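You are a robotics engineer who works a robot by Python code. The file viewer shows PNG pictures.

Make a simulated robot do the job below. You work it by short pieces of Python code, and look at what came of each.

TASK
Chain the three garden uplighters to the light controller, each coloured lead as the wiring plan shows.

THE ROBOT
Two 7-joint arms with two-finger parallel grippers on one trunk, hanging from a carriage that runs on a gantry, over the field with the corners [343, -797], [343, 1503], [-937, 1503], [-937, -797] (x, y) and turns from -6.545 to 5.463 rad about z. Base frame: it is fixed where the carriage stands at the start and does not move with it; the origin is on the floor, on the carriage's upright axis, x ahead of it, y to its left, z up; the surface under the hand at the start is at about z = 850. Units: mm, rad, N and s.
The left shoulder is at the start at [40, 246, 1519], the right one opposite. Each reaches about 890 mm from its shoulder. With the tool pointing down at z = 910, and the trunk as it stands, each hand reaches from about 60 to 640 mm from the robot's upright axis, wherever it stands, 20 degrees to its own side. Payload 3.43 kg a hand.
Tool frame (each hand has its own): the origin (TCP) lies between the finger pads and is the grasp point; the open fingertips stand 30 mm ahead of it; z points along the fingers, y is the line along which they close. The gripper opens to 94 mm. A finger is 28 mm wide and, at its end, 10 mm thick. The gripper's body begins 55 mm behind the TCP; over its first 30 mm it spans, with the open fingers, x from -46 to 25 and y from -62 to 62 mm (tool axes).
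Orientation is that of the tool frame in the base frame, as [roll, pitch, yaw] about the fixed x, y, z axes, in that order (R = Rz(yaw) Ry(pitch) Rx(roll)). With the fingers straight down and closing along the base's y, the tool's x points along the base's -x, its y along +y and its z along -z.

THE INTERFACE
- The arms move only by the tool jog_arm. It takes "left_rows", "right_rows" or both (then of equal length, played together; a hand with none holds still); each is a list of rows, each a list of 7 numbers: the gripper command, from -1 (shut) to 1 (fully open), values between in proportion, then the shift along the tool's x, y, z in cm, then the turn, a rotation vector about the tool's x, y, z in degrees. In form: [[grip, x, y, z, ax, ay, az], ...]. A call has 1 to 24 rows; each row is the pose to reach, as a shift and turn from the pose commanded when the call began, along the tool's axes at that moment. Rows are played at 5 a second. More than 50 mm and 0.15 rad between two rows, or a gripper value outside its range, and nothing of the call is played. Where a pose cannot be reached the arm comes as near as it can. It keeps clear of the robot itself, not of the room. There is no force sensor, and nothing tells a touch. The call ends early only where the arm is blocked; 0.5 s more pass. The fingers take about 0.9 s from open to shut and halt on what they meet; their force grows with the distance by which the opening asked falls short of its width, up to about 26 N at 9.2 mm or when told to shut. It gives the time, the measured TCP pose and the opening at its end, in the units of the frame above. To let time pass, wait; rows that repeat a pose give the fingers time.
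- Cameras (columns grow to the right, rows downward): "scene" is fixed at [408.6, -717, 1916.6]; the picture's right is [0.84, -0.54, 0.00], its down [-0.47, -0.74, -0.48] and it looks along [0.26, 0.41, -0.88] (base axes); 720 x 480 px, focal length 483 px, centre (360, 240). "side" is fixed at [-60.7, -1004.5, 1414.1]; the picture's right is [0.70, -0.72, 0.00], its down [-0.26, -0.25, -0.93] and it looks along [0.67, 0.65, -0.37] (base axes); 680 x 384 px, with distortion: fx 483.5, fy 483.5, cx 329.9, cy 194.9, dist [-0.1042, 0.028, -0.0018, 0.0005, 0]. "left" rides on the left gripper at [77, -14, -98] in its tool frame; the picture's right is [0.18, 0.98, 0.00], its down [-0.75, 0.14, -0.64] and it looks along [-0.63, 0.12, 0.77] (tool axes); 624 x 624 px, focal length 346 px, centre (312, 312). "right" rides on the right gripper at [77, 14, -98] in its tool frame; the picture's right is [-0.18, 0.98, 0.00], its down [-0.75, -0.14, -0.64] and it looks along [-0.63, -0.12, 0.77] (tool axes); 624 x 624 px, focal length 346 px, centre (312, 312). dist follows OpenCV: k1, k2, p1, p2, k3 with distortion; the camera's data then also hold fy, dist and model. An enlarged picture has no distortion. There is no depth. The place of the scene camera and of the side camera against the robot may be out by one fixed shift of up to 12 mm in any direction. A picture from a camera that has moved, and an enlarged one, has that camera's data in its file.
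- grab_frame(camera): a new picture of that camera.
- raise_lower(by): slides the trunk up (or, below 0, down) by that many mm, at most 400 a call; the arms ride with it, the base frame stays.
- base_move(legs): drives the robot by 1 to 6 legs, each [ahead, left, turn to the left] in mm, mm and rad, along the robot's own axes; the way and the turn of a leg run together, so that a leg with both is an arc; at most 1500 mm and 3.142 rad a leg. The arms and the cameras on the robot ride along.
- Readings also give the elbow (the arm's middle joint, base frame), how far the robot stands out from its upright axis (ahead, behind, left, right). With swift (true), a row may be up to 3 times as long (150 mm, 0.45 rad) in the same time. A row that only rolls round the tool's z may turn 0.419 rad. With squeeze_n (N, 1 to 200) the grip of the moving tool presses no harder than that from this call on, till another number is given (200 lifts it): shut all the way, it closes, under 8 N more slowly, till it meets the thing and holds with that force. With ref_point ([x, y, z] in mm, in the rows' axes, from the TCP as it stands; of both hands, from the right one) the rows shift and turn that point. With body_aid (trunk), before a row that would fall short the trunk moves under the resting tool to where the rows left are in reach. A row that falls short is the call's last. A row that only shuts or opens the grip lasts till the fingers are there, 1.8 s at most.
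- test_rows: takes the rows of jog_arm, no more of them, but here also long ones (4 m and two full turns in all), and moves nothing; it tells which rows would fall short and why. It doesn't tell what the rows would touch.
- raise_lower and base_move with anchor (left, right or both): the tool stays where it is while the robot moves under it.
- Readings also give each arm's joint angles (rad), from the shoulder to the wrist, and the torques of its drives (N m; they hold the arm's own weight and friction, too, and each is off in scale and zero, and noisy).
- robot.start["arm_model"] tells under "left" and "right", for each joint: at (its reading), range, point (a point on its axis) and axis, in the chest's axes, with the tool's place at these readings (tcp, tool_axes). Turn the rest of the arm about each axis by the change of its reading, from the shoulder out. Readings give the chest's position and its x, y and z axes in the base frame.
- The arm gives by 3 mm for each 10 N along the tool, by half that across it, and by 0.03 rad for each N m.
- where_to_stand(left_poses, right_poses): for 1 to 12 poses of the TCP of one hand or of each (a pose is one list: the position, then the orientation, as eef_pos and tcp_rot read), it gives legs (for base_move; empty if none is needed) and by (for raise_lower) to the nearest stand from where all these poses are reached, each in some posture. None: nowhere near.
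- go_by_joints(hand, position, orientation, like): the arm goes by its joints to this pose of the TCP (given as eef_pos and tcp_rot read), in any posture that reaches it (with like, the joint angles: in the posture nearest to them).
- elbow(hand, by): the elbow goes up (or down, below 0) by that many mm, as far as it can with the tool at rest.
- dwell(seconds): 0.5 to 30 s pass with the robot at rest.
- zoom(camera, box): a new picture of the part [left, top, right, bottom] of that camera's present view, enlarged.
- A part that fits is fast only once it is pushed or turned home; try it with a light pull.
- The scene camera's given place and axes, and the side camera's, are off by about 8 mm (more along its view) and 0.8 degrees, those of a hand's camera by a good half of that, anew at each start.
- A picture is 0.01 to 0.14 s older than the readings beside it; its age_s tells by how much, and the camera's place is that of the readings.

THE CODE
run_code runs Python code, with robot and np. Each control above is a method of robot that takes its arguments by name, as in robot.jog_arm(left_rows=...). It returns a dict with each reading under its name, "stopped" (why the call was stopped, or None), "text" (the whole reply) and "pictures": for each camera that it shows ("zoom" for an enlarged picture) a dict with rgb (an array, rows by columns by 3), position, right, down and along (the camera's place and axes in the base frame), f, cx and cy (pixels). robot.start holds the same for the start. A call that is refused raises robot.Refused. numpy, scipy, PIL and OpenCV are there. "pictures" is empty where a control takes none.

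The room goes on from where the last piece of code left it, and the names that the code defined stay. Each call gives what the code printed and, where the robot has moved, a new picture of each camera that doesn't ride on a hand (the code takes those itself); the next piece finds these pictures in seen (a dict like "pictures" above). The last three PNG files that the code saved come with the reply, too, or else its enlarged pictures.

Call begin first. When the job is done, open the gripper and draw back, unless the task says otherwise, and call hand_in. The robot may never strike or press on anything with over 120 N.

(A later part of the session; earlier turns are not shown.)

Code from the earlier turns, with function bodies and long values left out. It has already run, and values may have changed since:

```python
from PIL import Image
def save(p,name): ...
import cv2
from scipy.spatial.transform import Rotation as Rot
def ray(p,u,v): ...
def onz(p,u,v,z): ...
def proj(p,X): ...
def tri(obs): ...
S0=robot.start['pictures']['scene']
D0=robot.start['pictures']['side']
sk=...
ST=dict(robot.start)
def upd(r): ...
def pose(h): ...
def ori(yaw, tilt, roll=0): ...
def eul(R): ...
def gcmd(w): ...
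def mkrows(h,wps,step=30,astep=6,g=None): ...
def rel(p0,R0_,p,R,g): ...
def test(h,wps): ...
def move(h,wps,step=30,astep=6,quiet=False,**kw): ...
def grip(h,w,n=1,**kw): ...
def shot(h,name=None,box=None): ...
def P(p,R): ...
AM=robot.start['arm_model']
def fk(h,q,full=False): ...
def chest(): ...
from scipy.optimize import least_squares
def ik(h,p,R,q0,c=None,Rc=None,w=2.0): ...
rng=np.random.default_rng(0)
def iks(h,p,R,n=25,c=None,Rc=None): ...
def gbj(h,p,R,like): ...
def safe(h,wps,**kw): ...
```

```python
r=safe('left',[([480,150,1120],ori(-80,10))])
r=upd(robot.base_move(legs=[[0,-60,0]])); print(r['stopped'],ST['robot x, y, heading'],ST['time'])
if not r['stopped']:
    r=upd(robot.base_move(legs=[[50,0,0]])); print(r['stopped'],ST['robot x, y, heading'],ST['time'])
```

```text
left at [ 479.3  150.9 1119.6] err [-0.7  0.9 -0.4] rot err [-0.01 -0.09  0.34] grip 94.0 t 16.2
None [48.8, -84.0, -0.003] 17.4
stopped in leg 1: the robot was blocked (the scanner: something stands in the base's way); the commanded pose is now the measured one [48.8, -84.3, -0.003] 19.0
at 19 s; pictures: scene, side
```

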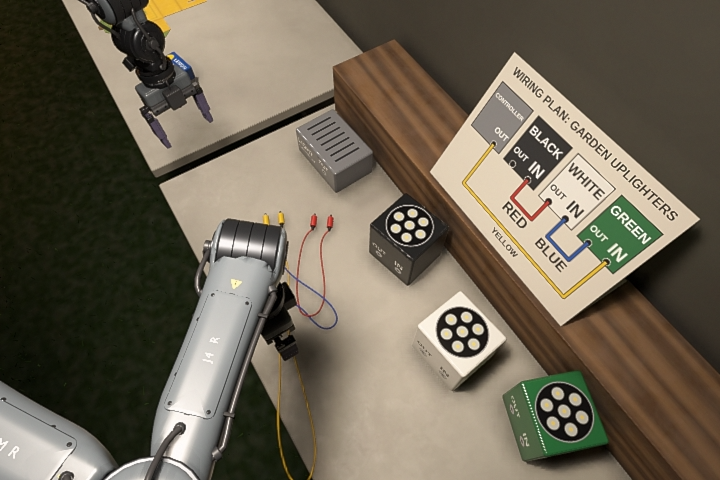

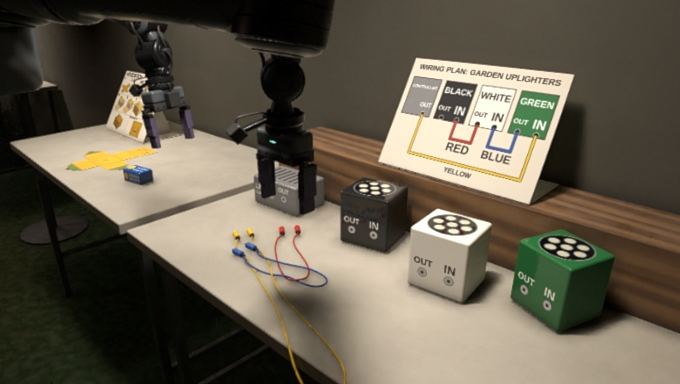

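```python
r=safe('right',[([480,-360,1140],ori(0,10))])
r=upd(robot.raise_lower(by=-80)); print(r['stopped'],ST['chest position'])
r=safe('right',[([620,-340,1010],ori(5,25))]); print(ST['right_joint angles'],ST['right_elbow'])
p=shot('right','z1.png')
uv=proj(p,[735,-328,897]); print(uv)
z=shot('right','z2.png',[uv[0]-90,uv[1]-90,uv[0]+90,uv[1]+90])
shot('left','z3.png');
```

```text
right at [ 479.5 -362.  1139. ] err [-0.5 -2.  -1. ] rot err [-0.09  0.2  -0.05] grip 94.2 t 20.1
None [47.8, -83.2, 1377.8]
right at [ 620.  -340.2 1010.8] err [ 0.  -0.2  0.8] rot err [-0.08  0.01 -0.08] grip 94.2 t 23.0
[1.421, 0.833, -1.752, 1.681, -0.949, -0.419, 2.229] [334.9, -559.5, 1337.3]
[327.93 238.85]
at 23 s; pictures: scene, side, z1.png, z2.png, z3.png
```

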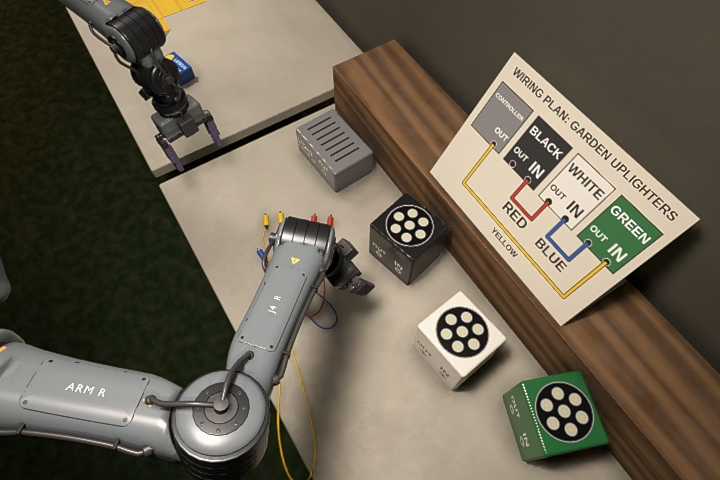

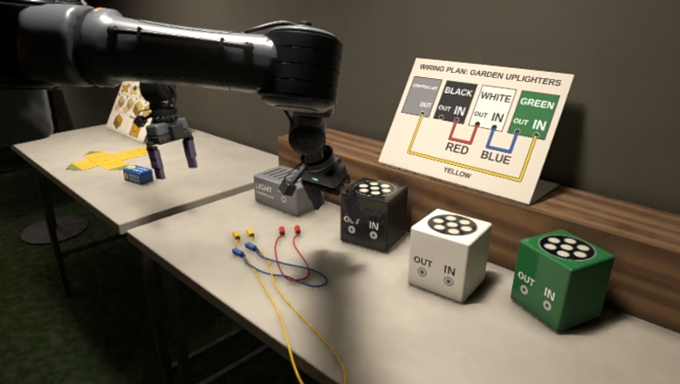

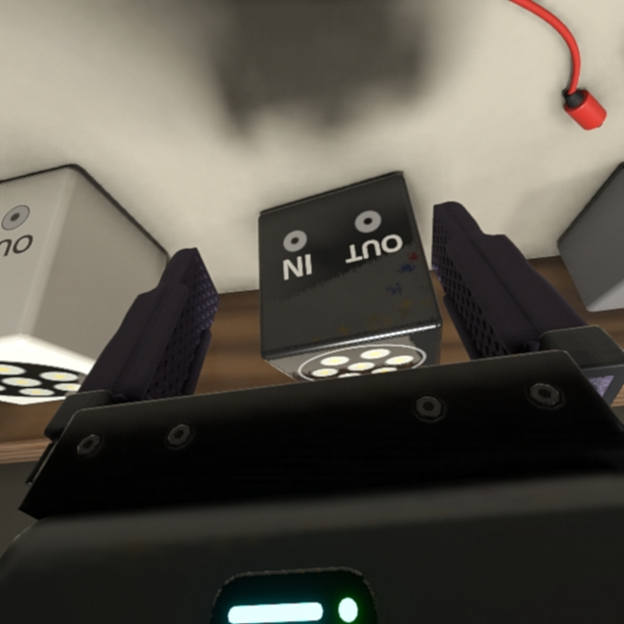

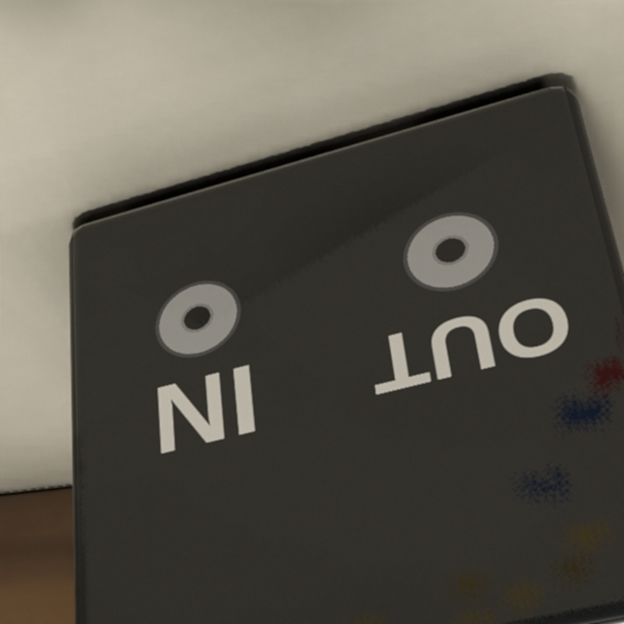

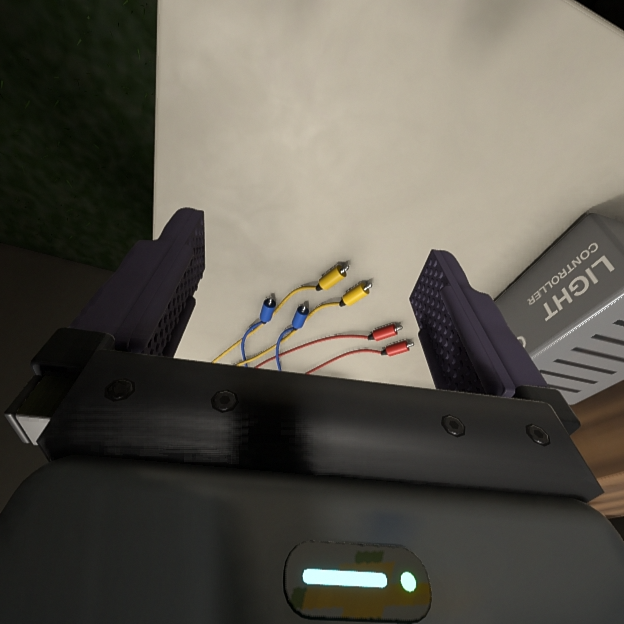

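```python
SK={'cOUT':[np.array([738,-26,900.]),0],'kOUT':[np.array([730,-297,897.]),10],'kIN':[np.array([740,-352,897.]),10],
    'wOUT':[np.array([668,-553,897.]),8],'wIN':[np.array([676,-608,897.]),8],'gOUT':[np.array([750,-736,897.]),-20],'gIN':[np.array([730,-790,897.]),-20]}
CAL={'left':np.zeros(6),'right':np.zeros(6)}
def corr(p,cal=None):
    q=dict(p)
    if 'hand' not in p: return q
    cal=CAL[p['hand']] if cal is None else cal
    Rc=np.c_[p['right'],p['down'],p['along']]
    q['position']=p['position']+Rc@cal[:3]
    R2=Rc@Rot.from_rotvec(cal[3:6]).as_matrix()
    q['right'],q['down'],q['along']=R2.T
    return q
def projN(p,X):
    d=np.asarray(X)-p['position']; z=d@p['along']
    return np.stack([p['cx']+p['f']*(d@p['right'])/z,p['cy']+p['f']*(d@p['down'])/z],-1)
def rectify(p,X,e1,e2,half=25,s=10):
    q=corr(p); a=(np.arange(2*half*s+1)-half*s)/s
    Pn=X+a[None,:,None]*e1+a[:,None,None]*e2
    uv=projN(q,Pn).astype(np.float32)-0.5
    return cv2.remap(p['rgb'],uv[...,0],uv[...,1],cv2.INTER_LINEAR)
yy,xx=np.mgrid[-70:71,-70:71]; rr=np.hypot(xx,yy)/10
TPL=np.where(rr<2.7,0,1).astype(np.float32); MSK=(rr<7).astype(np.float32)
KER=np.where(rr<2.2,-1/np.sum(rr<2.2),0)+np.where((rr>3.6)&(rr<6.8),1/np.sum((rr>3.6)&(rr<6.8)),0)
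ANN=np.where((rr>3.6)&(rr<6.8),1/np.sum((rr>3.6)&(rr<6.8)),0)
def findsock(p,k,search=15):
    X,yaw=SK[k]; e1=np.array([np.sin(np.radians(yaw)),-np.cos(np.radians(yaw)),0]); e2=np.array([0,0,-1.])
    im=rectify(p,X,e1,e2); g=im.astype(np.float32).mean(2)
    c=cv2.filter2D(g,-1,KER.astype(np.float32)); m=cv2.filter2D(g,-1,ANN.astype(np.float32)); sd=np.sqrt(np.maximum(cv2.filter2D(g*g,-1,ANN.astype(np.float32))-m*m,0))
    sc=c-2*sd; Y,Xx=np.mgrid[:501,:501]; sc[np.hypot(Y-250,Xx-250)>search*10]=-1e9
    j,i=np.unravel_index(sc.argmax(),sc.shape); best=sc[j,i]/max(m[j,i],1)
    for it in range(3):
        d=np.hypot(Y-j,Xx-i); hi=np.median(g[(d>42)&(d<62)]); lo=np.median(g[d<15])
        w=np.clip((hi-g)/(hi-lo+1e-6),0,1); w=np.clip((w-.2)/.6,0,1)*(d<42)
        if w.sum()<1: return None,0,im,0
        j,i=(w*Y).sum()/w.sum(),(w*Xx).sum()/w.sum()
    Xs=X+e1*(i-250)/10+e2*(j-250)/10
    cv2.drawMarker(im,(int(round(i)),int(round(j))),(255,0,0),cv2.MARKER_CROSS,30,2)
    return projN(corr(p),Xs),best,im,np.sqrt(w.sum()/np.pi)/10
OBS=[]
def light(p): return {k:v for k,v in p.items() if k!='rgb'}
def look(h,keys,search=15,store=True):
    p0=shot(h); ims=[]; out={}
    for k in keys:
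        uv=proj(corr(p0),SK[k][0])
        if not(12<uv[0]<612 and 12<uv[1]<400): continue
        dist=np.linalg.norm(SK[k][0]-p0['position']); hb=max(52,346*25/dist)
        c=np.clip(uv,hb,624-hb)
        z=shot(h,None,[c[0]-hb,c[1]-hb,c[0]+hb,c[1]+hb])
        u,sc,im,rad=findsock(z,k,search)
        ok=u is not None and sc>0.25 and 2<rad<3.8
        im=cv2.resize(im,(160,160),interpolation=cv2.INTER_AREA); cv2.putText(im,f'{k} {sc:.2f} {rad:.1f}',(2,14),0,.45,(0,255,0) if ok else (255,0,0),1); ims.append(im)
        if ok:
            out[k]=(light(z),u)
            if store: OBS.append((k,light(z),u))
    return ims,out
def sheet(ims,name,n=6):
    if not ims: return
    ims=ims+[np.zeros_like(ims[0])]*(-len(ims)%n)
    Image.fromarray(np.vstack([np.hstack(ims[i:i+n]) for i in range(0,len(ims),n)])).save(name)
p=shot('right'); t,R=p['T']; print(R.T@(p['position']-t), R.T@np.c_[p['right'],p['down'],p['along']])
ims=look('right',['kOUT','kIN','wOUT','cOUT'])[0]
for X,R in [([640,-330,950],ori(8,30)),([620,-400,990],ori(40,20)),([620,-270,990],ori(-25,25)),([560,-330,1050],ori(5,40)),([660,-330,1060],ori(10,0))]:
    if safe('right',[(X,R)]) is None: continue
    p=shot('right'); t,R=p['T']; print(R.T@(p['position']-t))
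    ims+=look('right',['kOUT','kIN','wOUT','wIN','cOUT'])[0]
sheet(ims,'z1.png')
```

```text
[ 75.88  14.62 -97.71] [[-0.18 -0.75 -0.63]
 [ 0.98 -0.14 -0.12]
 [ 0.   -0.64  0.77]]
right at [ 640.2 -329.1  951.4] err [0.2 0.9 1.4] rot err [ 0.03 -0.02 -0.04] grip 94.2 t 24.0
[ 77.07  14.75 -97.42]
right at [ 619.3 -401.2  989.1] err [-0.7 -1.2 -0.9] rot err [-0.08 -0.21  0.36] grip 94.2 t 25.7
[ 76.05  16.31 -97.23]
right at [ 621.4 -268.4  991. ] err [1.4 1.6 1. ] rot err [ 0.15 -0.11 -0.33] grip 94.2 t 28.4
[ 76.65  14.79 -98.23]
right at [ 558.9 -331.  1050.3] err [-1.1 -1.   0.3] rot err [0.1  0.19 0.17] grip 94.2 t 30.1
[ 76.05  13.42 -97.88]
right at [ 660.6 -328.9 1058.2] err [ 0.6  1.1 -1.8] rot err [0.03 0.01 0.23] grip 94.2 t 32.1
[ 75.    14.11 -98.99]
at 32 s; pictures: scene, side, z1.png
```

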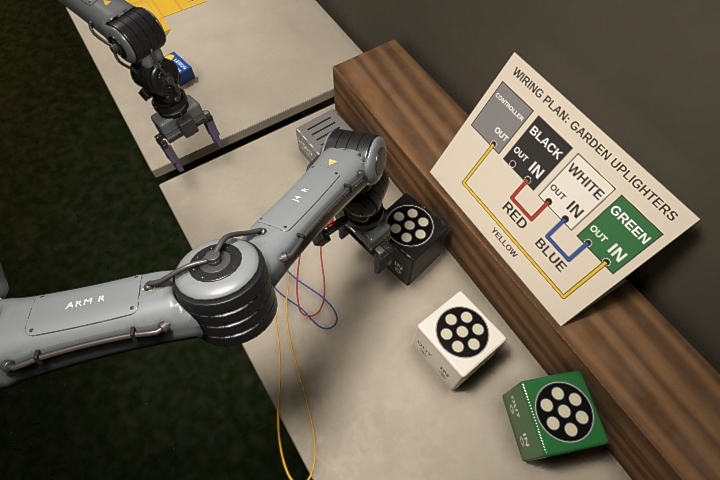

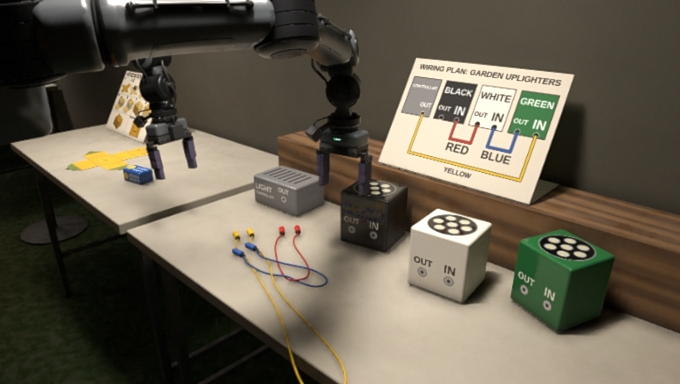

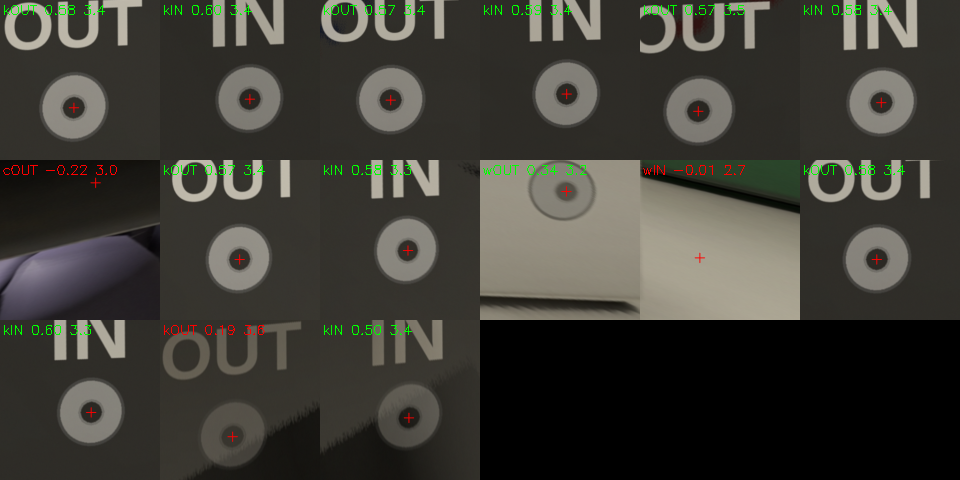

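```python
def ba(verbose=True,fit=('left','right'),obs=None):
    obs=OBS if obs is None else obs
    keys=sorted({o[0] for o in obs})
    x0=np.r_[CAL['left'],CAL['right'],np.concatenate([SK[k][0] for k in keys])]
    def f(x):
        cal={'left':x[:6],'right':x[6:12]}; res=[]
        for k,p,u in obs:
            X=x[12+3*keys.index(k):][:3]; q=corr(p,cal[p['hand']])
            res+=list((projN(q,X)-u)/p['f']*((X-q['position'])@q['along']))
        pr=np.r_[x[:3]/5,x[3:6]/.01,x[6:9]/5,x[9:12]/.01]*0.5
        return np.r_[res,pr,(x[12:]-x0[12:])/200]
    s=least_squares(f,x0,loss='soft_l1',f_scale=1.5,x_scale=np.r_[[1,1,1,.003,.003,.003]*2,np.ones(len(x0)-12)])
    CAL['left'],CAL['right']=s.x[:6],s.x[6:12]
    for i,k in enumerate(keys): SK[k][0]=s.x[12+3*i:][:3]
    r=s.fun[:2*len(obs)].reshape(-1,2)
    if verbose:
        for h in CAL: print(h,CAL[h][:3],np.degrees(CAL[h][3:]))
        for k in keys: print(k,SK[k][0],sum(o[0]==k for o in obs))
        print('rms mm',np.sqrt((r**2).mean()),'max',np.abs(r).max())
    return r
r=ba()
for o,e in zip(OBS,r): print(o[0],o[1]['position'],e)
```

```text
left [0. 0. 0.] [0. 0. 0.]
right [-4.88  0.68 -1.64] [ 0.17 -0.06  0.82]
kIN [ 738.58 -358.99  892.  ] 6
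kOUT [ 725.16 -299.51  892.33] 5
wOUT [ 663.42 -559.52  908.67] 1
rms mm 0.2953227449933843 max 0.8331787614332732
kOUT [ 509.1 -335.  1067.3] [0.32 0.65]
kIN [ 509.1 -335.  1067.3] [0.34 0.83]
kOUT [ 523.8 -330.5  997.2] [-0.24 -0.36]
kIN [ 523.8 -330.5  997.2] [-0.1  -0.27]
kOUT [ 528.7 -456.5 1054.2] [0.05 0.13]
kIN [ 528.7 -456.5 1054.2] [-0.23  0.02]
kOUT [ 527.3 -207.7 1047.6] [-0.21 -0.01]
kIN [ 527.3 -207.7 1047.6] [-0.02  0.  ]
wOUT [ 527.3 -207.7 1047.6] [ 0. -0.]
kOUT [ 437.1 -328.6 1076.8] [ 0.03 -0.29]
kIN [ 437.1 -328.6 1076.8] [-0.19 -0.14]
kIN [ 584.3 -328.4 1157.2] [ 0.22 -0.43]
at 32 s; pictures: none, as the robot has not moved
```

```python
SK['wOUT'][0]=np.array([690,-580,892.]); SK['wIN'][0]=np.array([700,-640,892.]); SK['cOUT'][0]=np.array([745,-26,892.])
for k in ['wOUT','wIN','gOUT','gIN','cOUT']:
    print(k,onz(S0,*sk[k][0],892),onz(D0,*sk[k][1],892))
print('k',onz(S0,*sk['kIN'][0],892),onz(D0,*sk['kIN'][1],892))
o=[o for o in OBS if o[0]=='wOUT'][0]; print(onz(corr(o[1]),*o[2],892))
SK['wOUT'][0]=onz(corr(o[1]),*o[2],892); SK['wIN'][0]=SK['wOUT'][0]+[8,-60,0]
ims=[]
for X,R in [([600,-330,1000],ori(8,55)),([600,-480,1000],ori(5,40)),([590,-560,980],ori(10,30)),([560,-470,1050],ori(-25,35)),([450,-450,1050],ori(15,30))]:
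    if safe('right',[(X,R)]) is None: continue
    ims+=look('right',['kOUT','kIN','wOUT','wIN'])[0]
sheet(ims,'z1.png'); ba();
```

```text
wOUT [ 672.79 -551.92  892.  ] [ 710.45 -528.95  892.  ]
wIN [ 679.76 -606.43  892.  ] [ 718.2  -590.03  892.  ]
gOUT [ 759.78 -744.81  892.  ] [ 793.18 -716.29  892.  ]
gIN [ 736.94 -803.45  892.  ] [ 770.03 -774.82  892.  ]
cOUT [744.35  -5.61 892.  ] [778.02  -3.69 892.  ]
k [ 739.41 -356.86  892.  ] [ 776.22 -341.22  892.  ]
[ 680.07 -600.99  892.  ]
right at [ 599.4 -331.1 1001.1] err [-0.6 -1.1  1.1] rot err [-0.26  0.07  0.04] grip 94.2 t 34.6
right at [ 600.1 -479.3 1000. ] err [0.1 0.7 0. ] rot err [-0.01 -0.17 -0.12] grip 94.2 t 36.0
right at [ 590.4 -559.9  980.5] err [0.4 0.1 0.5] rot err [ 0.07  0.05 -0.24] grip 94.2 t 37.1
right at [ 559.5 -469.6 1048.8] err [-0.5  0.4 -1.2] rot err [ 0.04 -0.09 -0.08] grip 94.2 t 38.9
right at [ 449.5 -450.  1050. ] err [-0.5  0.   0. ] rot err [ 0.35 -0.05  0.12] grip 94.2 t 40.8
left [0. 0. 0.] [0. 0. 0.]
right [-4.52  0.45  3.  ] [0.2  0.17 0.51]
kIN [ 738.52 -357.05  892.76] 11
kOUT [ 724.85 -298.87  893.08] 9
wOUT [ 684.4  -599.11  891.68] 5
rms mm 0.6225311395377291 max 1.9853752830476041
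at 41 s; pictures: scene, side, z1.png
```

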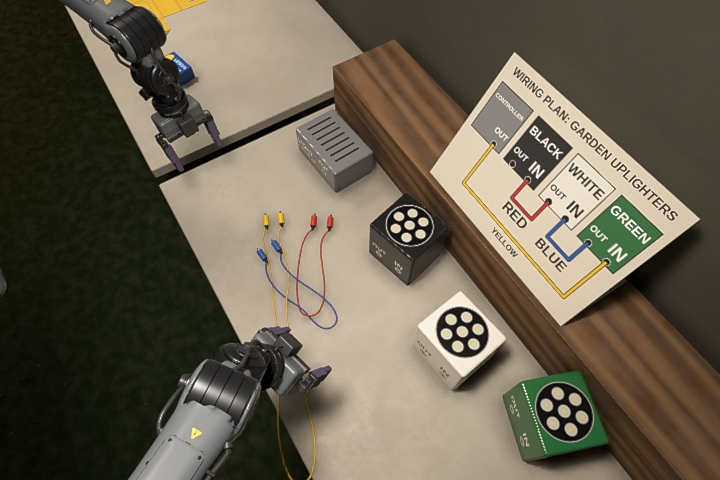

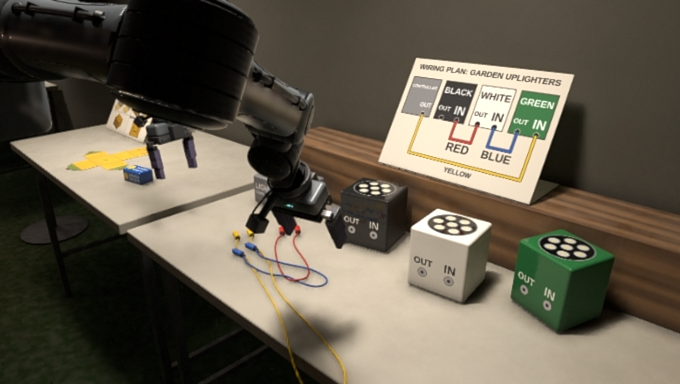

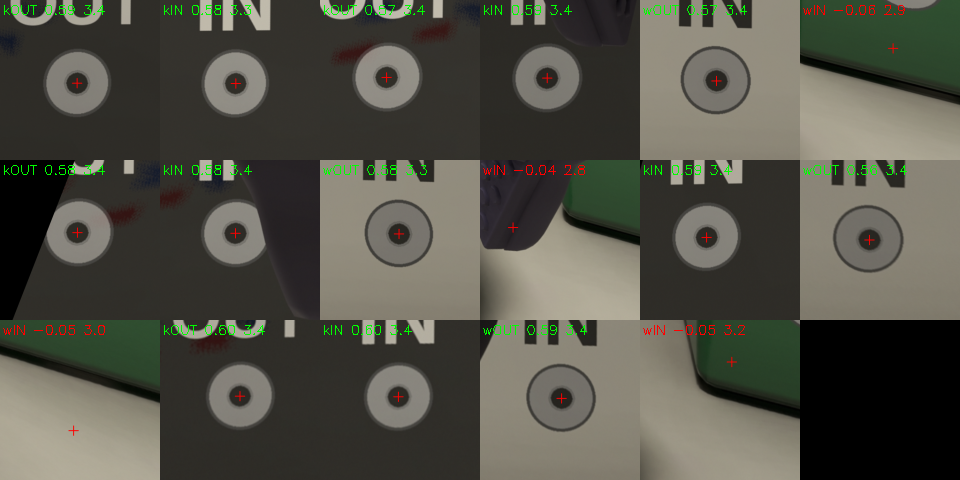

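```python
OBS=[('wIN' if k=='wOUT' else k,p,u) for k,p,u in OBS]
SK['wIN'][0]=SK['wOUT'][0].copy(); SK['wOUT'][0]=SK['wIN'][0]+[-8,59,0]
SK['gOUT'][0]=np.array([760,-738,892.]); SK['gIN'][0]=np.array([738,-795,892.]); SK['cOUT'][0]=np.array([745,-15,892.]); SK['kIN'][1]=SK['kOUT'][1]=13
ims=look('right',['wOUT','gOUT','gIN'])[0]
safe('right',[([430,-520,1080],ori(-5,30))])
ims+=look('right',['kOUT','kIN','wOUT','wIN','gOUT','gIN'])[0]
for X,R in [([560,20,1030],ori(-30,20)),([640,-10,980],ori(-10,30)),([640,60,1000],ori(-50,25)),([600,-100,1020],ori(-50,35))]:
    if safe('left',[(X,R)]) is None: continue
    print(ST['left_joint angles'])
    ims+=look('left',['cOUT','kOUT','kIN','wOUT','wIN'],search=20)[0]
sheet(ims,'z1.png'); shot('left','z2.png');
```

```text
right at [ 429.5 -521.9 1082.6] err [-0.5 -1.9  2.6] rot err [-0.22  0.11 -0.21] grip 94.2 t 42.1
left at [ 558.    18.  1028.9] err [-2.  -2.  -1.1] rot err [ 0.2   0.28 -0.22] grip 94.0 t 44.4
[1.517, 0.571, -1.847, 1.792, -1.004, -0.323, 2.194]
left at [640.8 -10.  981.8] err [0.8 0.  1.8] rot err [-0.25 -0.1   0.15] grip 94.0 t 45.7
[1.374, 0.393, -1.84, 1.477, -0.838, -0.546, 2.351]
left at [638.   61.2 999.9] err [-2.   1.2 -0.1] rot err [-0.21 -0.07 -0.15] grip 94.0 t 47.6
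[1.525, 0.593, -1.991, 1.48, -0.682, -0.007, 1.59]
left at [ 603.5 -100.5 1019.2] err [ 3.5 -0.5 -0.8] rot err [ 0.15 -0.1   0.06] grip 94.0 t 49.2
[1.461, 0.387, -1.904, 1.59, -0.602, -0.276, 1.778]
at 49 s; pictures: scene, side, z1.png, z2.png
```

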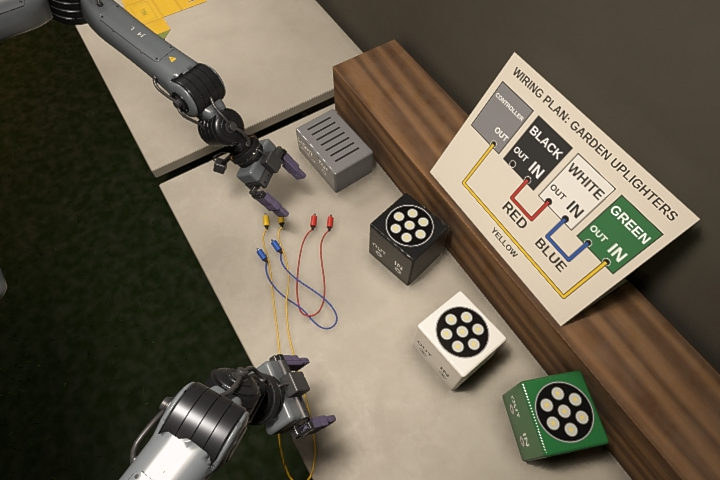

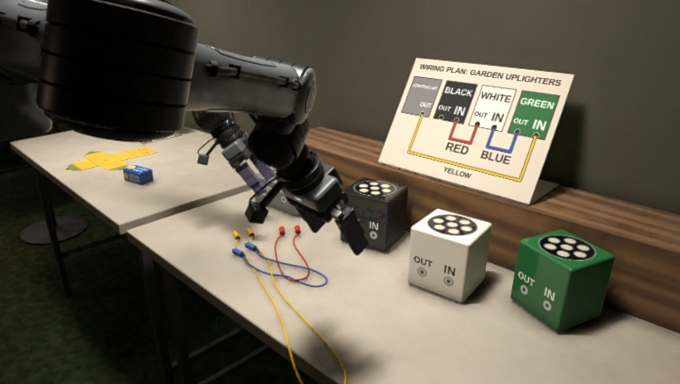

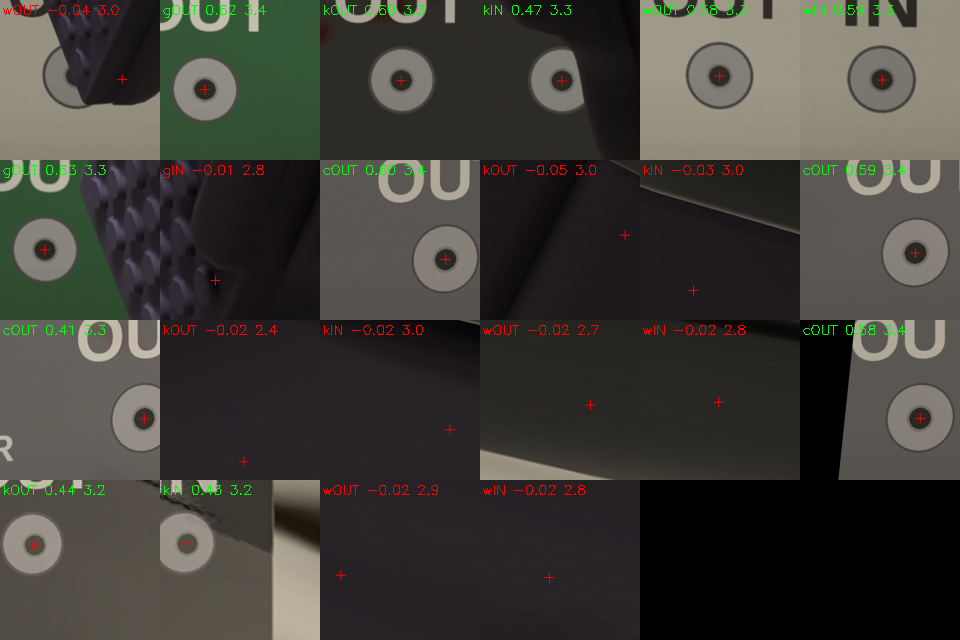

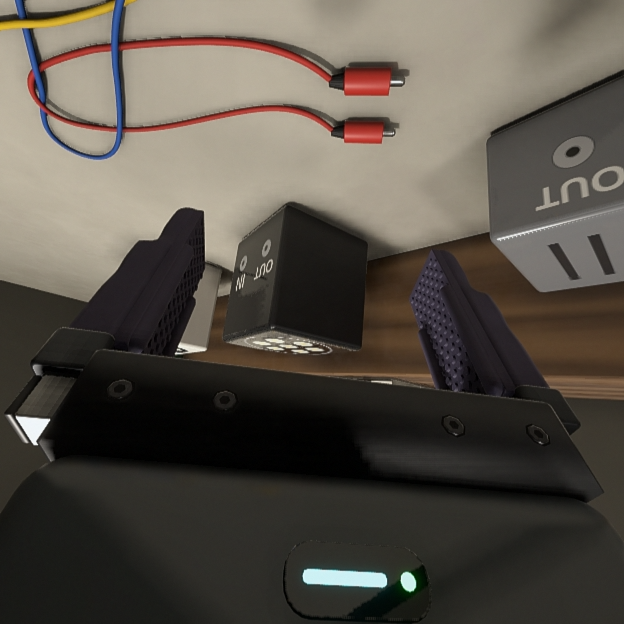

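```python
ba()
ims=[]
for X,R in [([600,-200,1000],ori(-35,35)),([620,-240,990],ori(-20,50)),([560,-150,1060],ori(-20,25)),([580,-60,1000],ori(10,45)),([660,-30,1040],ori(-10,10))]:
    if safe('left',[(X,R)]) is None: continue
    print(ST['left_joint angles'])
    ims+=look('left',['cOUT','kOUT','kIN','wOUT','wIN'],search=10)[0]
sheet(ims,'z1.png'); r=ba()
for o,e in zip(OBS,r): print(o[0],o[1]['hand'],o[1]['position'],e)
```

```text
left [-4.79 -1.01 -1.99] [-0.24 -0.18  0.5 ]
right [-4.6   0.35  2.94] [0.22 0.24 0.53]
cOUT [731.36 -30.06 895.79] 4
gOUT [ 762.79 -726.53  889.18] 2
kIN [ 738.44 -356.74  892.63] 13
kOUT [ 724.84 -298.49  892.88] 11
wIN [ 684.8  -599.03  891.26] 6
wOUT [ 676.92 -539.54  892.37] 1
rms mm 0.5365136186961754 max 2.126316292822361
left at [ 598.5 -200.2  999.9] err [-1.5 -0.2 -0.1] rot err [0.18 0.21 0.26] grip 94.0 t 50.5
[1.36, 0.075, -1.82, 1.365, -0.74, -0.503, 2.08]
left at [ 619.1 -241.   989.8] err [-0.9 -1.  -0.2] rot err [-0.1  -0.11 -0.21] grip 94.0 t 51.7
[1.265, -0.061, -1.897, 1.243, -0.475, -0.834, 2.157]
left at [ 561.8 -151.1 1058.8] err [ 1.8 -1.1 -1.2] rot err [-0.51 -0.1   0.05] grip 94.0 t 53.1
[1.312, 0.133, -1.506, 1.522, -1.309, -0.621, 2.485]
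left at [ 577.5  -57.8 1003.3] err [-2.5  2.2  3.3] rot err [0.23 0.   0.  ] grip 94.0 t 54.9
[1.129, 0.22, -1.578, 1.569, -1.325, -1.213, 2.962]
left at [ 660.8  -31.2 1038.5] err [ 0.8 -1.2 -1.5] rot err [ 0.18  0.17 -0.26] grip 94.0 t 56.8
[1.391, 0.147, -1.532, 0.99, -1.342, -0.258, 2.196]
left [-5.23 -2.99 -2.7 ] [-0.55  0.06  0.46]
right [-3.43  0.96  2.72] [0.24 0.24 0.53]
cOUT [733.36 -29.86 894.18] 7
gOUT [ 761.71 -724.82  890.29] 2
kIN [ 738.77 -355.54  893.17] 15
kOUT [ 724.95 -297.26  893.43] 14
wIN [ 685.3  -598.09  891.65] 7
wOUT [ 678.36 -538.55  891.91] 2
rms mm 0.558735020977039 max 2.1930764559799956
kOUT right [ 509.1 -335.  1067.3] [0.89 0.32]
kIN right [ 509.1 -335.  1067.3] [0.98 0.59]
kOUT right [ 523.8 -330.5  997.2] [ 0.25 -0.11]
kIN right [ 523.8 -330.5  997.2] [0.29 0.02]
kOUT right [ 528.7 -456.5 1054.2] [-0.38  1.48]
kIN right [ 528.7 -456.5 1054.2] [-0.41  1.49]
kOUT right [ 527.3 -207.7 1047.6] [-0.29 -0.72]
kIN right [ 527.3 -207.7 1047.6] [-0.11 -0.52]
wIN right [ 527.3 -207.7 1047.6] [-0.16 -0.42]
kOUT right [ 437.1 -328.6 1076.8] [ 0.29 -1.18]
kIN right [ 437.1 -328.6 1076.8] [ 0.35 -1.1 ]
kIN right [ 584.3 -328.4 1157.2] [ 0.46 -0.49]
kOUT right [ 475.7 -334.6  994.3] [-0.16 -0.07]
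kIN right [ 475.7 -334.6  994.3] [-0.4  0. ]
kOUT right [ 475.9 -475.2 1025.5] [-2.19  0.44]
kIN right [ 475.9 -475.2 1025.5] [-1.58  0.5 ]
wIN right [ 475.9 -475.2 1025.5] [0.  0.1]
kOUT right [ 472.9 -566.3 1026.4] [ 0.78 -0.39]
kIN right [ 472.9 -566.3 1026.4] [ 0.7  -0.17]
wIN right [ 472.9 -566.3 1026.4] [ 0.09 -0.39]
kIN right [ 457.7 -406.8 1084.3] [-0.43  0.28]
wIN right [ 457.7 -406.8 1084.3] [0.19 0.63]
kOUT right [ 333.6 -466.4 1097.5] [-0.48  0.07]
kIN right [ 333.6 -466.4 1097.5] [-0.33  0.27]
wIN right [ 333.6 -466.4 1097.5] [-0.25  0.14]
gOUT right [ 333.6 -466.4 1097.5] [0.04 0.09]
kOUT right [ 316.5 -497.3 1128.4] [ 0.27 -0.12]
kIN right [ 316.5 -497.3 1128.4] [0.43 0.04]
wOUT right [ 316.5 -497.3 1128.4] [-0.04 -0.2 ]
wIN right [ 316.5 -497.3 1128.4] [ 0.18 -0.13]
gOUT right [ 316.5 -497.3 1128.4] [-0.06 -0.09]
cOUT left [ 459.7   59.3 1094.1] [0.48 0.06]
cOUT left [ 523.1   -2.3 1027.1] [-0.21 -0.1 ]
cOUT left [ 556.6  137.9 1054.9] [0.57 0.23]
cOUT left [ 515.5  -18.3 1054.4] [-0.7   1.35]
kOUT left [ 515.5  -18.3 1054.4] [-0.42  0.36]
kIN left [ 515.5  -18.3 1054.4] [-0.34 -0.05]
kOUT left [ 492.5 -142.  1036.9] [0.07 0.38]
kIN left [ 492.5 -142.  1036.9] [0.26 0.18]
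wOUT left [ 492.5 -142.  1036.9] [0.02 0.2 ]
wIN left [ 492.5 -142.  1036.9] [0.05 0.03]
kOUT left [ 497.3 -209.1  993.8] [-0.35 -0.56]
kIN left [ 497.3 -209.1  993.8] [-0.5  -0.91]
cOUT left [ 451.3 -123.6 1114.4] [ 0.56 -0.21]
kOUT left [ 451.3 -123.6 1114.4] [0.23 0.18]
cOUT left [ 458.3  -92.6 1016.5] [ 0.71 -0.43]
cOUT left [ 567.5  -27.6 1122.3] [-0.46 -0.61]
at 57 s; pictures: scene, side, z1.png
```

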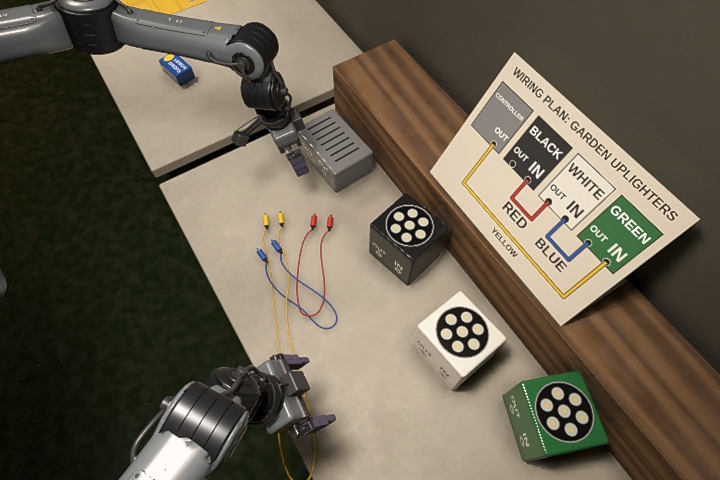

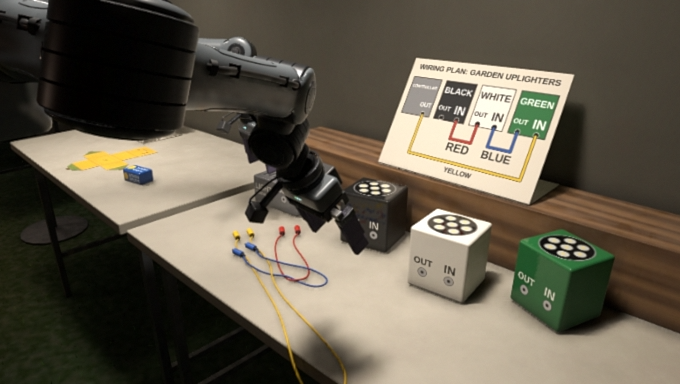

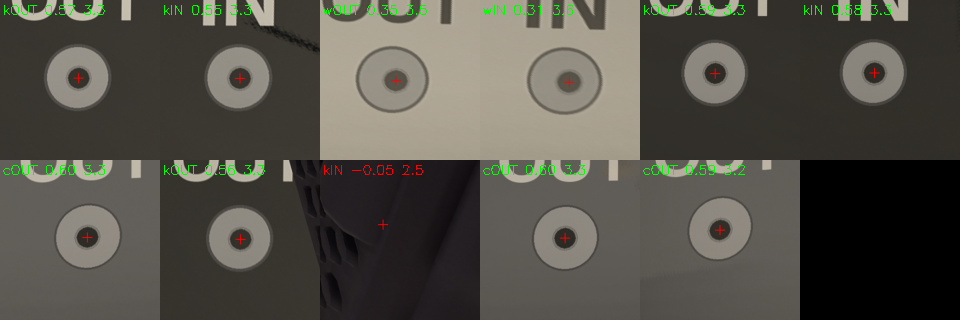

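```python
def zshot(h,X,rad=35,name=None):
    p0=shot(h); uv=proj(corr(p0),X); dist=np.linalg.norm(np.array(X)-p0['position']); hb=min(311,max(52,346*rad/dist))
    c=np.clip(uv,hb,624-hb)
    return shot(h,name,[c[0]-hb,c[1]-hb,c[0]+hb,c[1]+hb])
PL={'y1':np.array([548,-52,859.]),'y2':np.array([583,-66,859.]),'r1':np.array([649,-115,859.]),'r2':np.array([683,-140,859.]),'b1':np.array([497,-133,859.]),'b2':np.array([537,-129,859.])}
PV={k:[] for k in PL}
for i,(X,R) in enumerate([([540,-110,990],ori(-25,0)),([560,-100,1000],ori(-95,0)),([640,-110,1010],ori(-60,-10))]):
    if safe('left',[(X,R)]) is None: continue
    shot('left',f'z{i+1}.png')
    for k in PL: PV[k].append(zshot('left',PL[k]))
```

```text
left at [ 541.7 -110.2  989.3] err [ 1.7 -0.2 -0.7] rot err [ 0.24 -0.24  0.21] grip 94.0 t 58.4
left at [559.5 -99.8 999.9] err [-0.5  0.2 -0.1] rot err [-0.09  0.27 -0.03] grip 94.0 t 61.2
NOT MOVED: left hand would fall short: row 1 (row 1: joint 2, 3 at its end (1 is at the shoulder); short by 15.0 mm and 0.105 rad; another posture of the arm reaches the last pose; with body_aid the robot looks for a place from which the rows are in reach)
at 61 s; pictures: scene, side, z1.png, z2.png
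```

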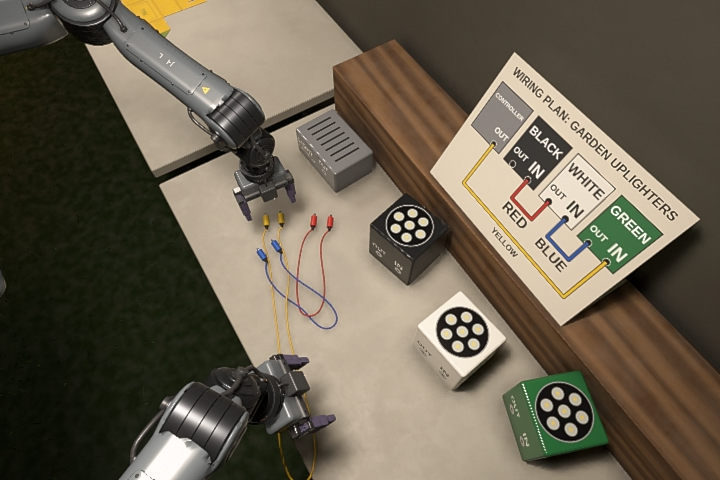

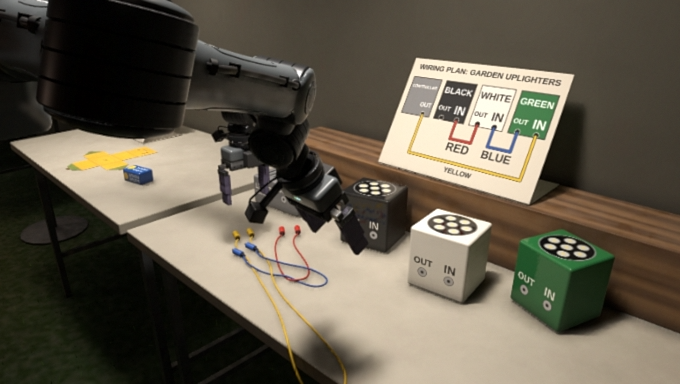

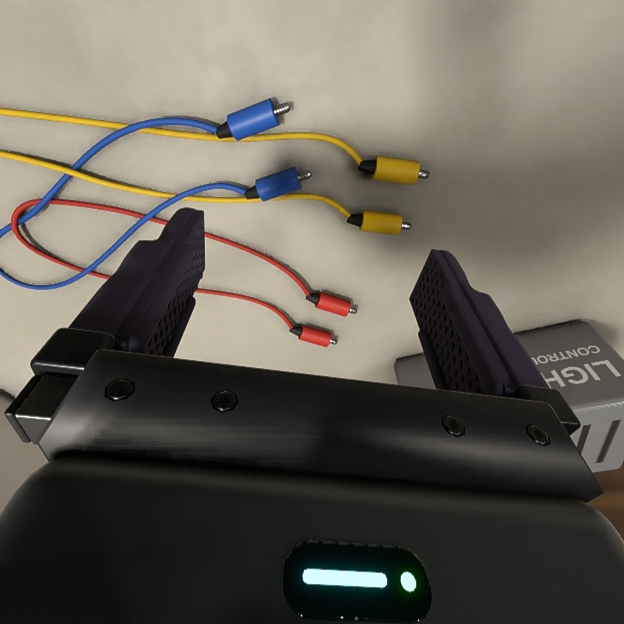

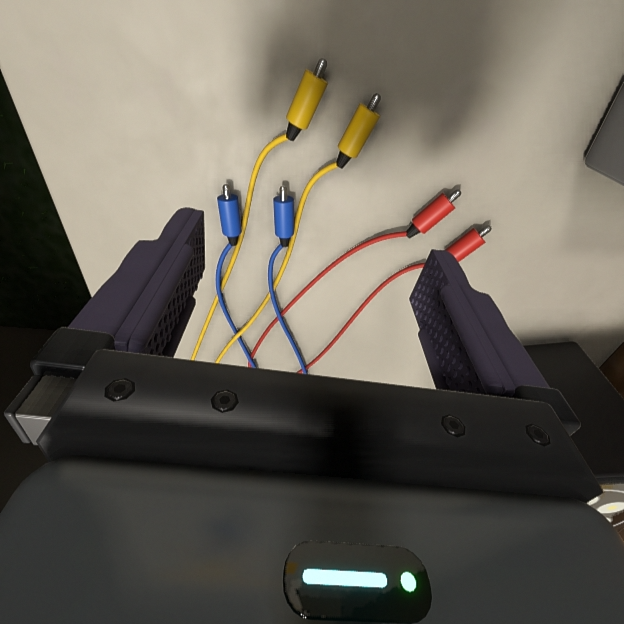

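```python
safe('left',[([620,120,1030],ori(-90,20))])
r=safe('right',[([500,-350,1050],ori(40,20)),([545,-170,980],ori(75,10))]); print(ST['right_joint angles'])
shot('right','z1.png')
for k in PL: PV[k].append(zshot('right',PL[k]))
def cmask(rgb,col):
    hsv=cv2.cvtColor(rgb,cv2.COLOR_RGB2HSV); H,S,V=[hsv[...,i].astype(int) for i in range(3)]
    if col=='b': m=(H>98)&(H<119)&(S>90)&(V>35)
    if col=='y': m=(H>15)&(H<33)&(S>125)&(V>45)
    if col=='r': m=((H<8)|(H>172))&(S>110)&(V>40)
    return m.astype(np.uint8)
def bodyhull(p,X,col):
    q=corr(p); dist=(X-q['position'])@q['along']; s=p['f']/dist
    m=cmask(p['rgb'],col); m=cv2.morphologyEx(m,cv2.MORPH_CLOSE,np.ones((5,5),np.uint8))
    kk=int(7.5*s)|1; op=cv2.morphologyEx(m,cv2.MORPH_OPEN,cv2.getStructuringElement(cv2.MORPH_ELLIPSE,(kk,kk)))
    n,lab,st,ce=cv2.connectedComponentsWithStats(op)
    if n<2: return None
    uv=projN(q,X); i=1+np.argmin(np.linalg.norm(ce[1:]-uv,axis=1))
    kk=int(3.5*s)|1; mm=cv2.dilate((lab==i).astype(np.uint8),cv2.getStructuringElement(cv2.MORPH_ELLIPSE,(kk,kk)))&m
    n,lab2,st,ce=cv2.connectedComponentsWithStats(mm); mm=(lab2==1+np.argmax(st[1:,4])).astype(np.uint8)
    ys,xs=np.nonzero(mm); return cv2.convexHull(np.c_[xs,ys].astype(np.float32))[:,0]+0.5
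TH=np.linspace(0,2*np.pi,48,endpoint=False); DIRS=np.c_[np.cos(TH),np.sin(TH)]
def axis(yaw,pit): y,p=np.radians([yaw,pit]); return np.array([np.cos(y)*np.cos(p),np.sin(y)*np.cos(p),np.sin(p)])
def circ(C,a,r):
    e1=np.cross(a,[0,0,1.]); e1/=np.linalg.norm(e1); e2=np.cross(a,e1); return C+r*(np.cos(TH)[:,None]*e1+np.sin(TH)[:,None]*e2)
def cyl(C,a,r,L): return np.r_[circ(C+a*L/2,a,r),circ(C-a*L/2,a,r)]
def fitplug(views,X,col,yaw,r=None,L=None,z=None):
    hs=[(corr(p),bodyhull(p,X,col)) for p in views]; hs=[(q,(h@DIRS.T).max(0)+.5) for q,h in hs if h is not None]
    def f(x):
        pts=cyl(x[:3],axis(x[3],x[4]),x[5],x[6]); res=[]
        for q,sup in hs: res+=list(((projN(q,pts)@DIRS.T).max(0)-sup)/q['f']*((x[:3]-q['position'])@q['along']))
        return np.r_[res,(x[5]-(r or 9))*(100 if r else .01),(x[6]-(L or 30))*(100 if L else .01),(x[2]-(z or 859))*(100 if z else .001),x[4]*.02]
    s=least_squares(f,np.r_[X,yaw,0,r or 9,L or 30],loss='soft_l1',f_scale=.5)
    return s.x,np.sqrt(np.mean(s.fun**2))
def drawplug(p,x,pin=10):
    q=corr(p); im=p['rgb'].copy(); a=axis(x[3],x[4])
    for C,r in [(x[:3]+a*x[6]/2,x[5]),(x[:3]-a*x[6]/2,x[5]),(x[:3]+a*(x[6]/2+pin),2.5)]:
        cv2.polylines(im,[np.round((projN(q,circ(C,a,r))-.5)*8).astype(np.int32)],True,(0,255,0),1,cv2.LINE_AA,3)
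    return im
YAW={'y1':55,'y2':55,'r1':50,'r2':50,'b1':90,'b2':90}; FIT={}; ims=[]
for k in PL:
    x,e=fitplug(PV[k],PL[k],k[0],YAW[k]); FIT[k]=x; print(k,x,round(e,2))
    ims+=[cv2.resize(drawplug(p,x),(312,312),interpolation=cv2.INTER_AREA) for p in PV[k]]
sheet(ims[:9],'z2.png',3); sheet(ims[9:],'z3.png',3)
```

```text
left at [ 619.9  120.4 1029.1] err [-0.1  0.4 -0.9] rot err [-0.23  0.09 -0.25] grip 94.0 t 63.2
right at [ 544.2 -168.7  978.6] err [-0.8  1.3 -1.4] rot err [ 0.02 -0.04  0.37] grip 94.2 t 66.6
[1.524, 0.419, -1.967, 1.581, -0.984, -0.019, 1.412]
y1 [549.07 -57.68 855.56  65.59 -10.26   7.36  28.07] 1.78
y2 [583.39 -71.76 855.79  63.08 -11.94   7.36  27.99] 1.71
r1 [ 648.65 -121.77  855.39   51.17   -5.84    6.81   28.28] 1.52
r2 [ 683.4  -146.01  854.69   46.11   -7.97    7.64   25.01] 1.38
b1 [ 497.87 -136.68  855.76   93.36    0.57    7.32   26.09] 1.28
b2 [ 538.17 -134.44  854.95   92.52  -11.65    6.81   26.64] 1.42
at 67 s; pictures: scene, side, z1.png, z2.png, z3.png
```

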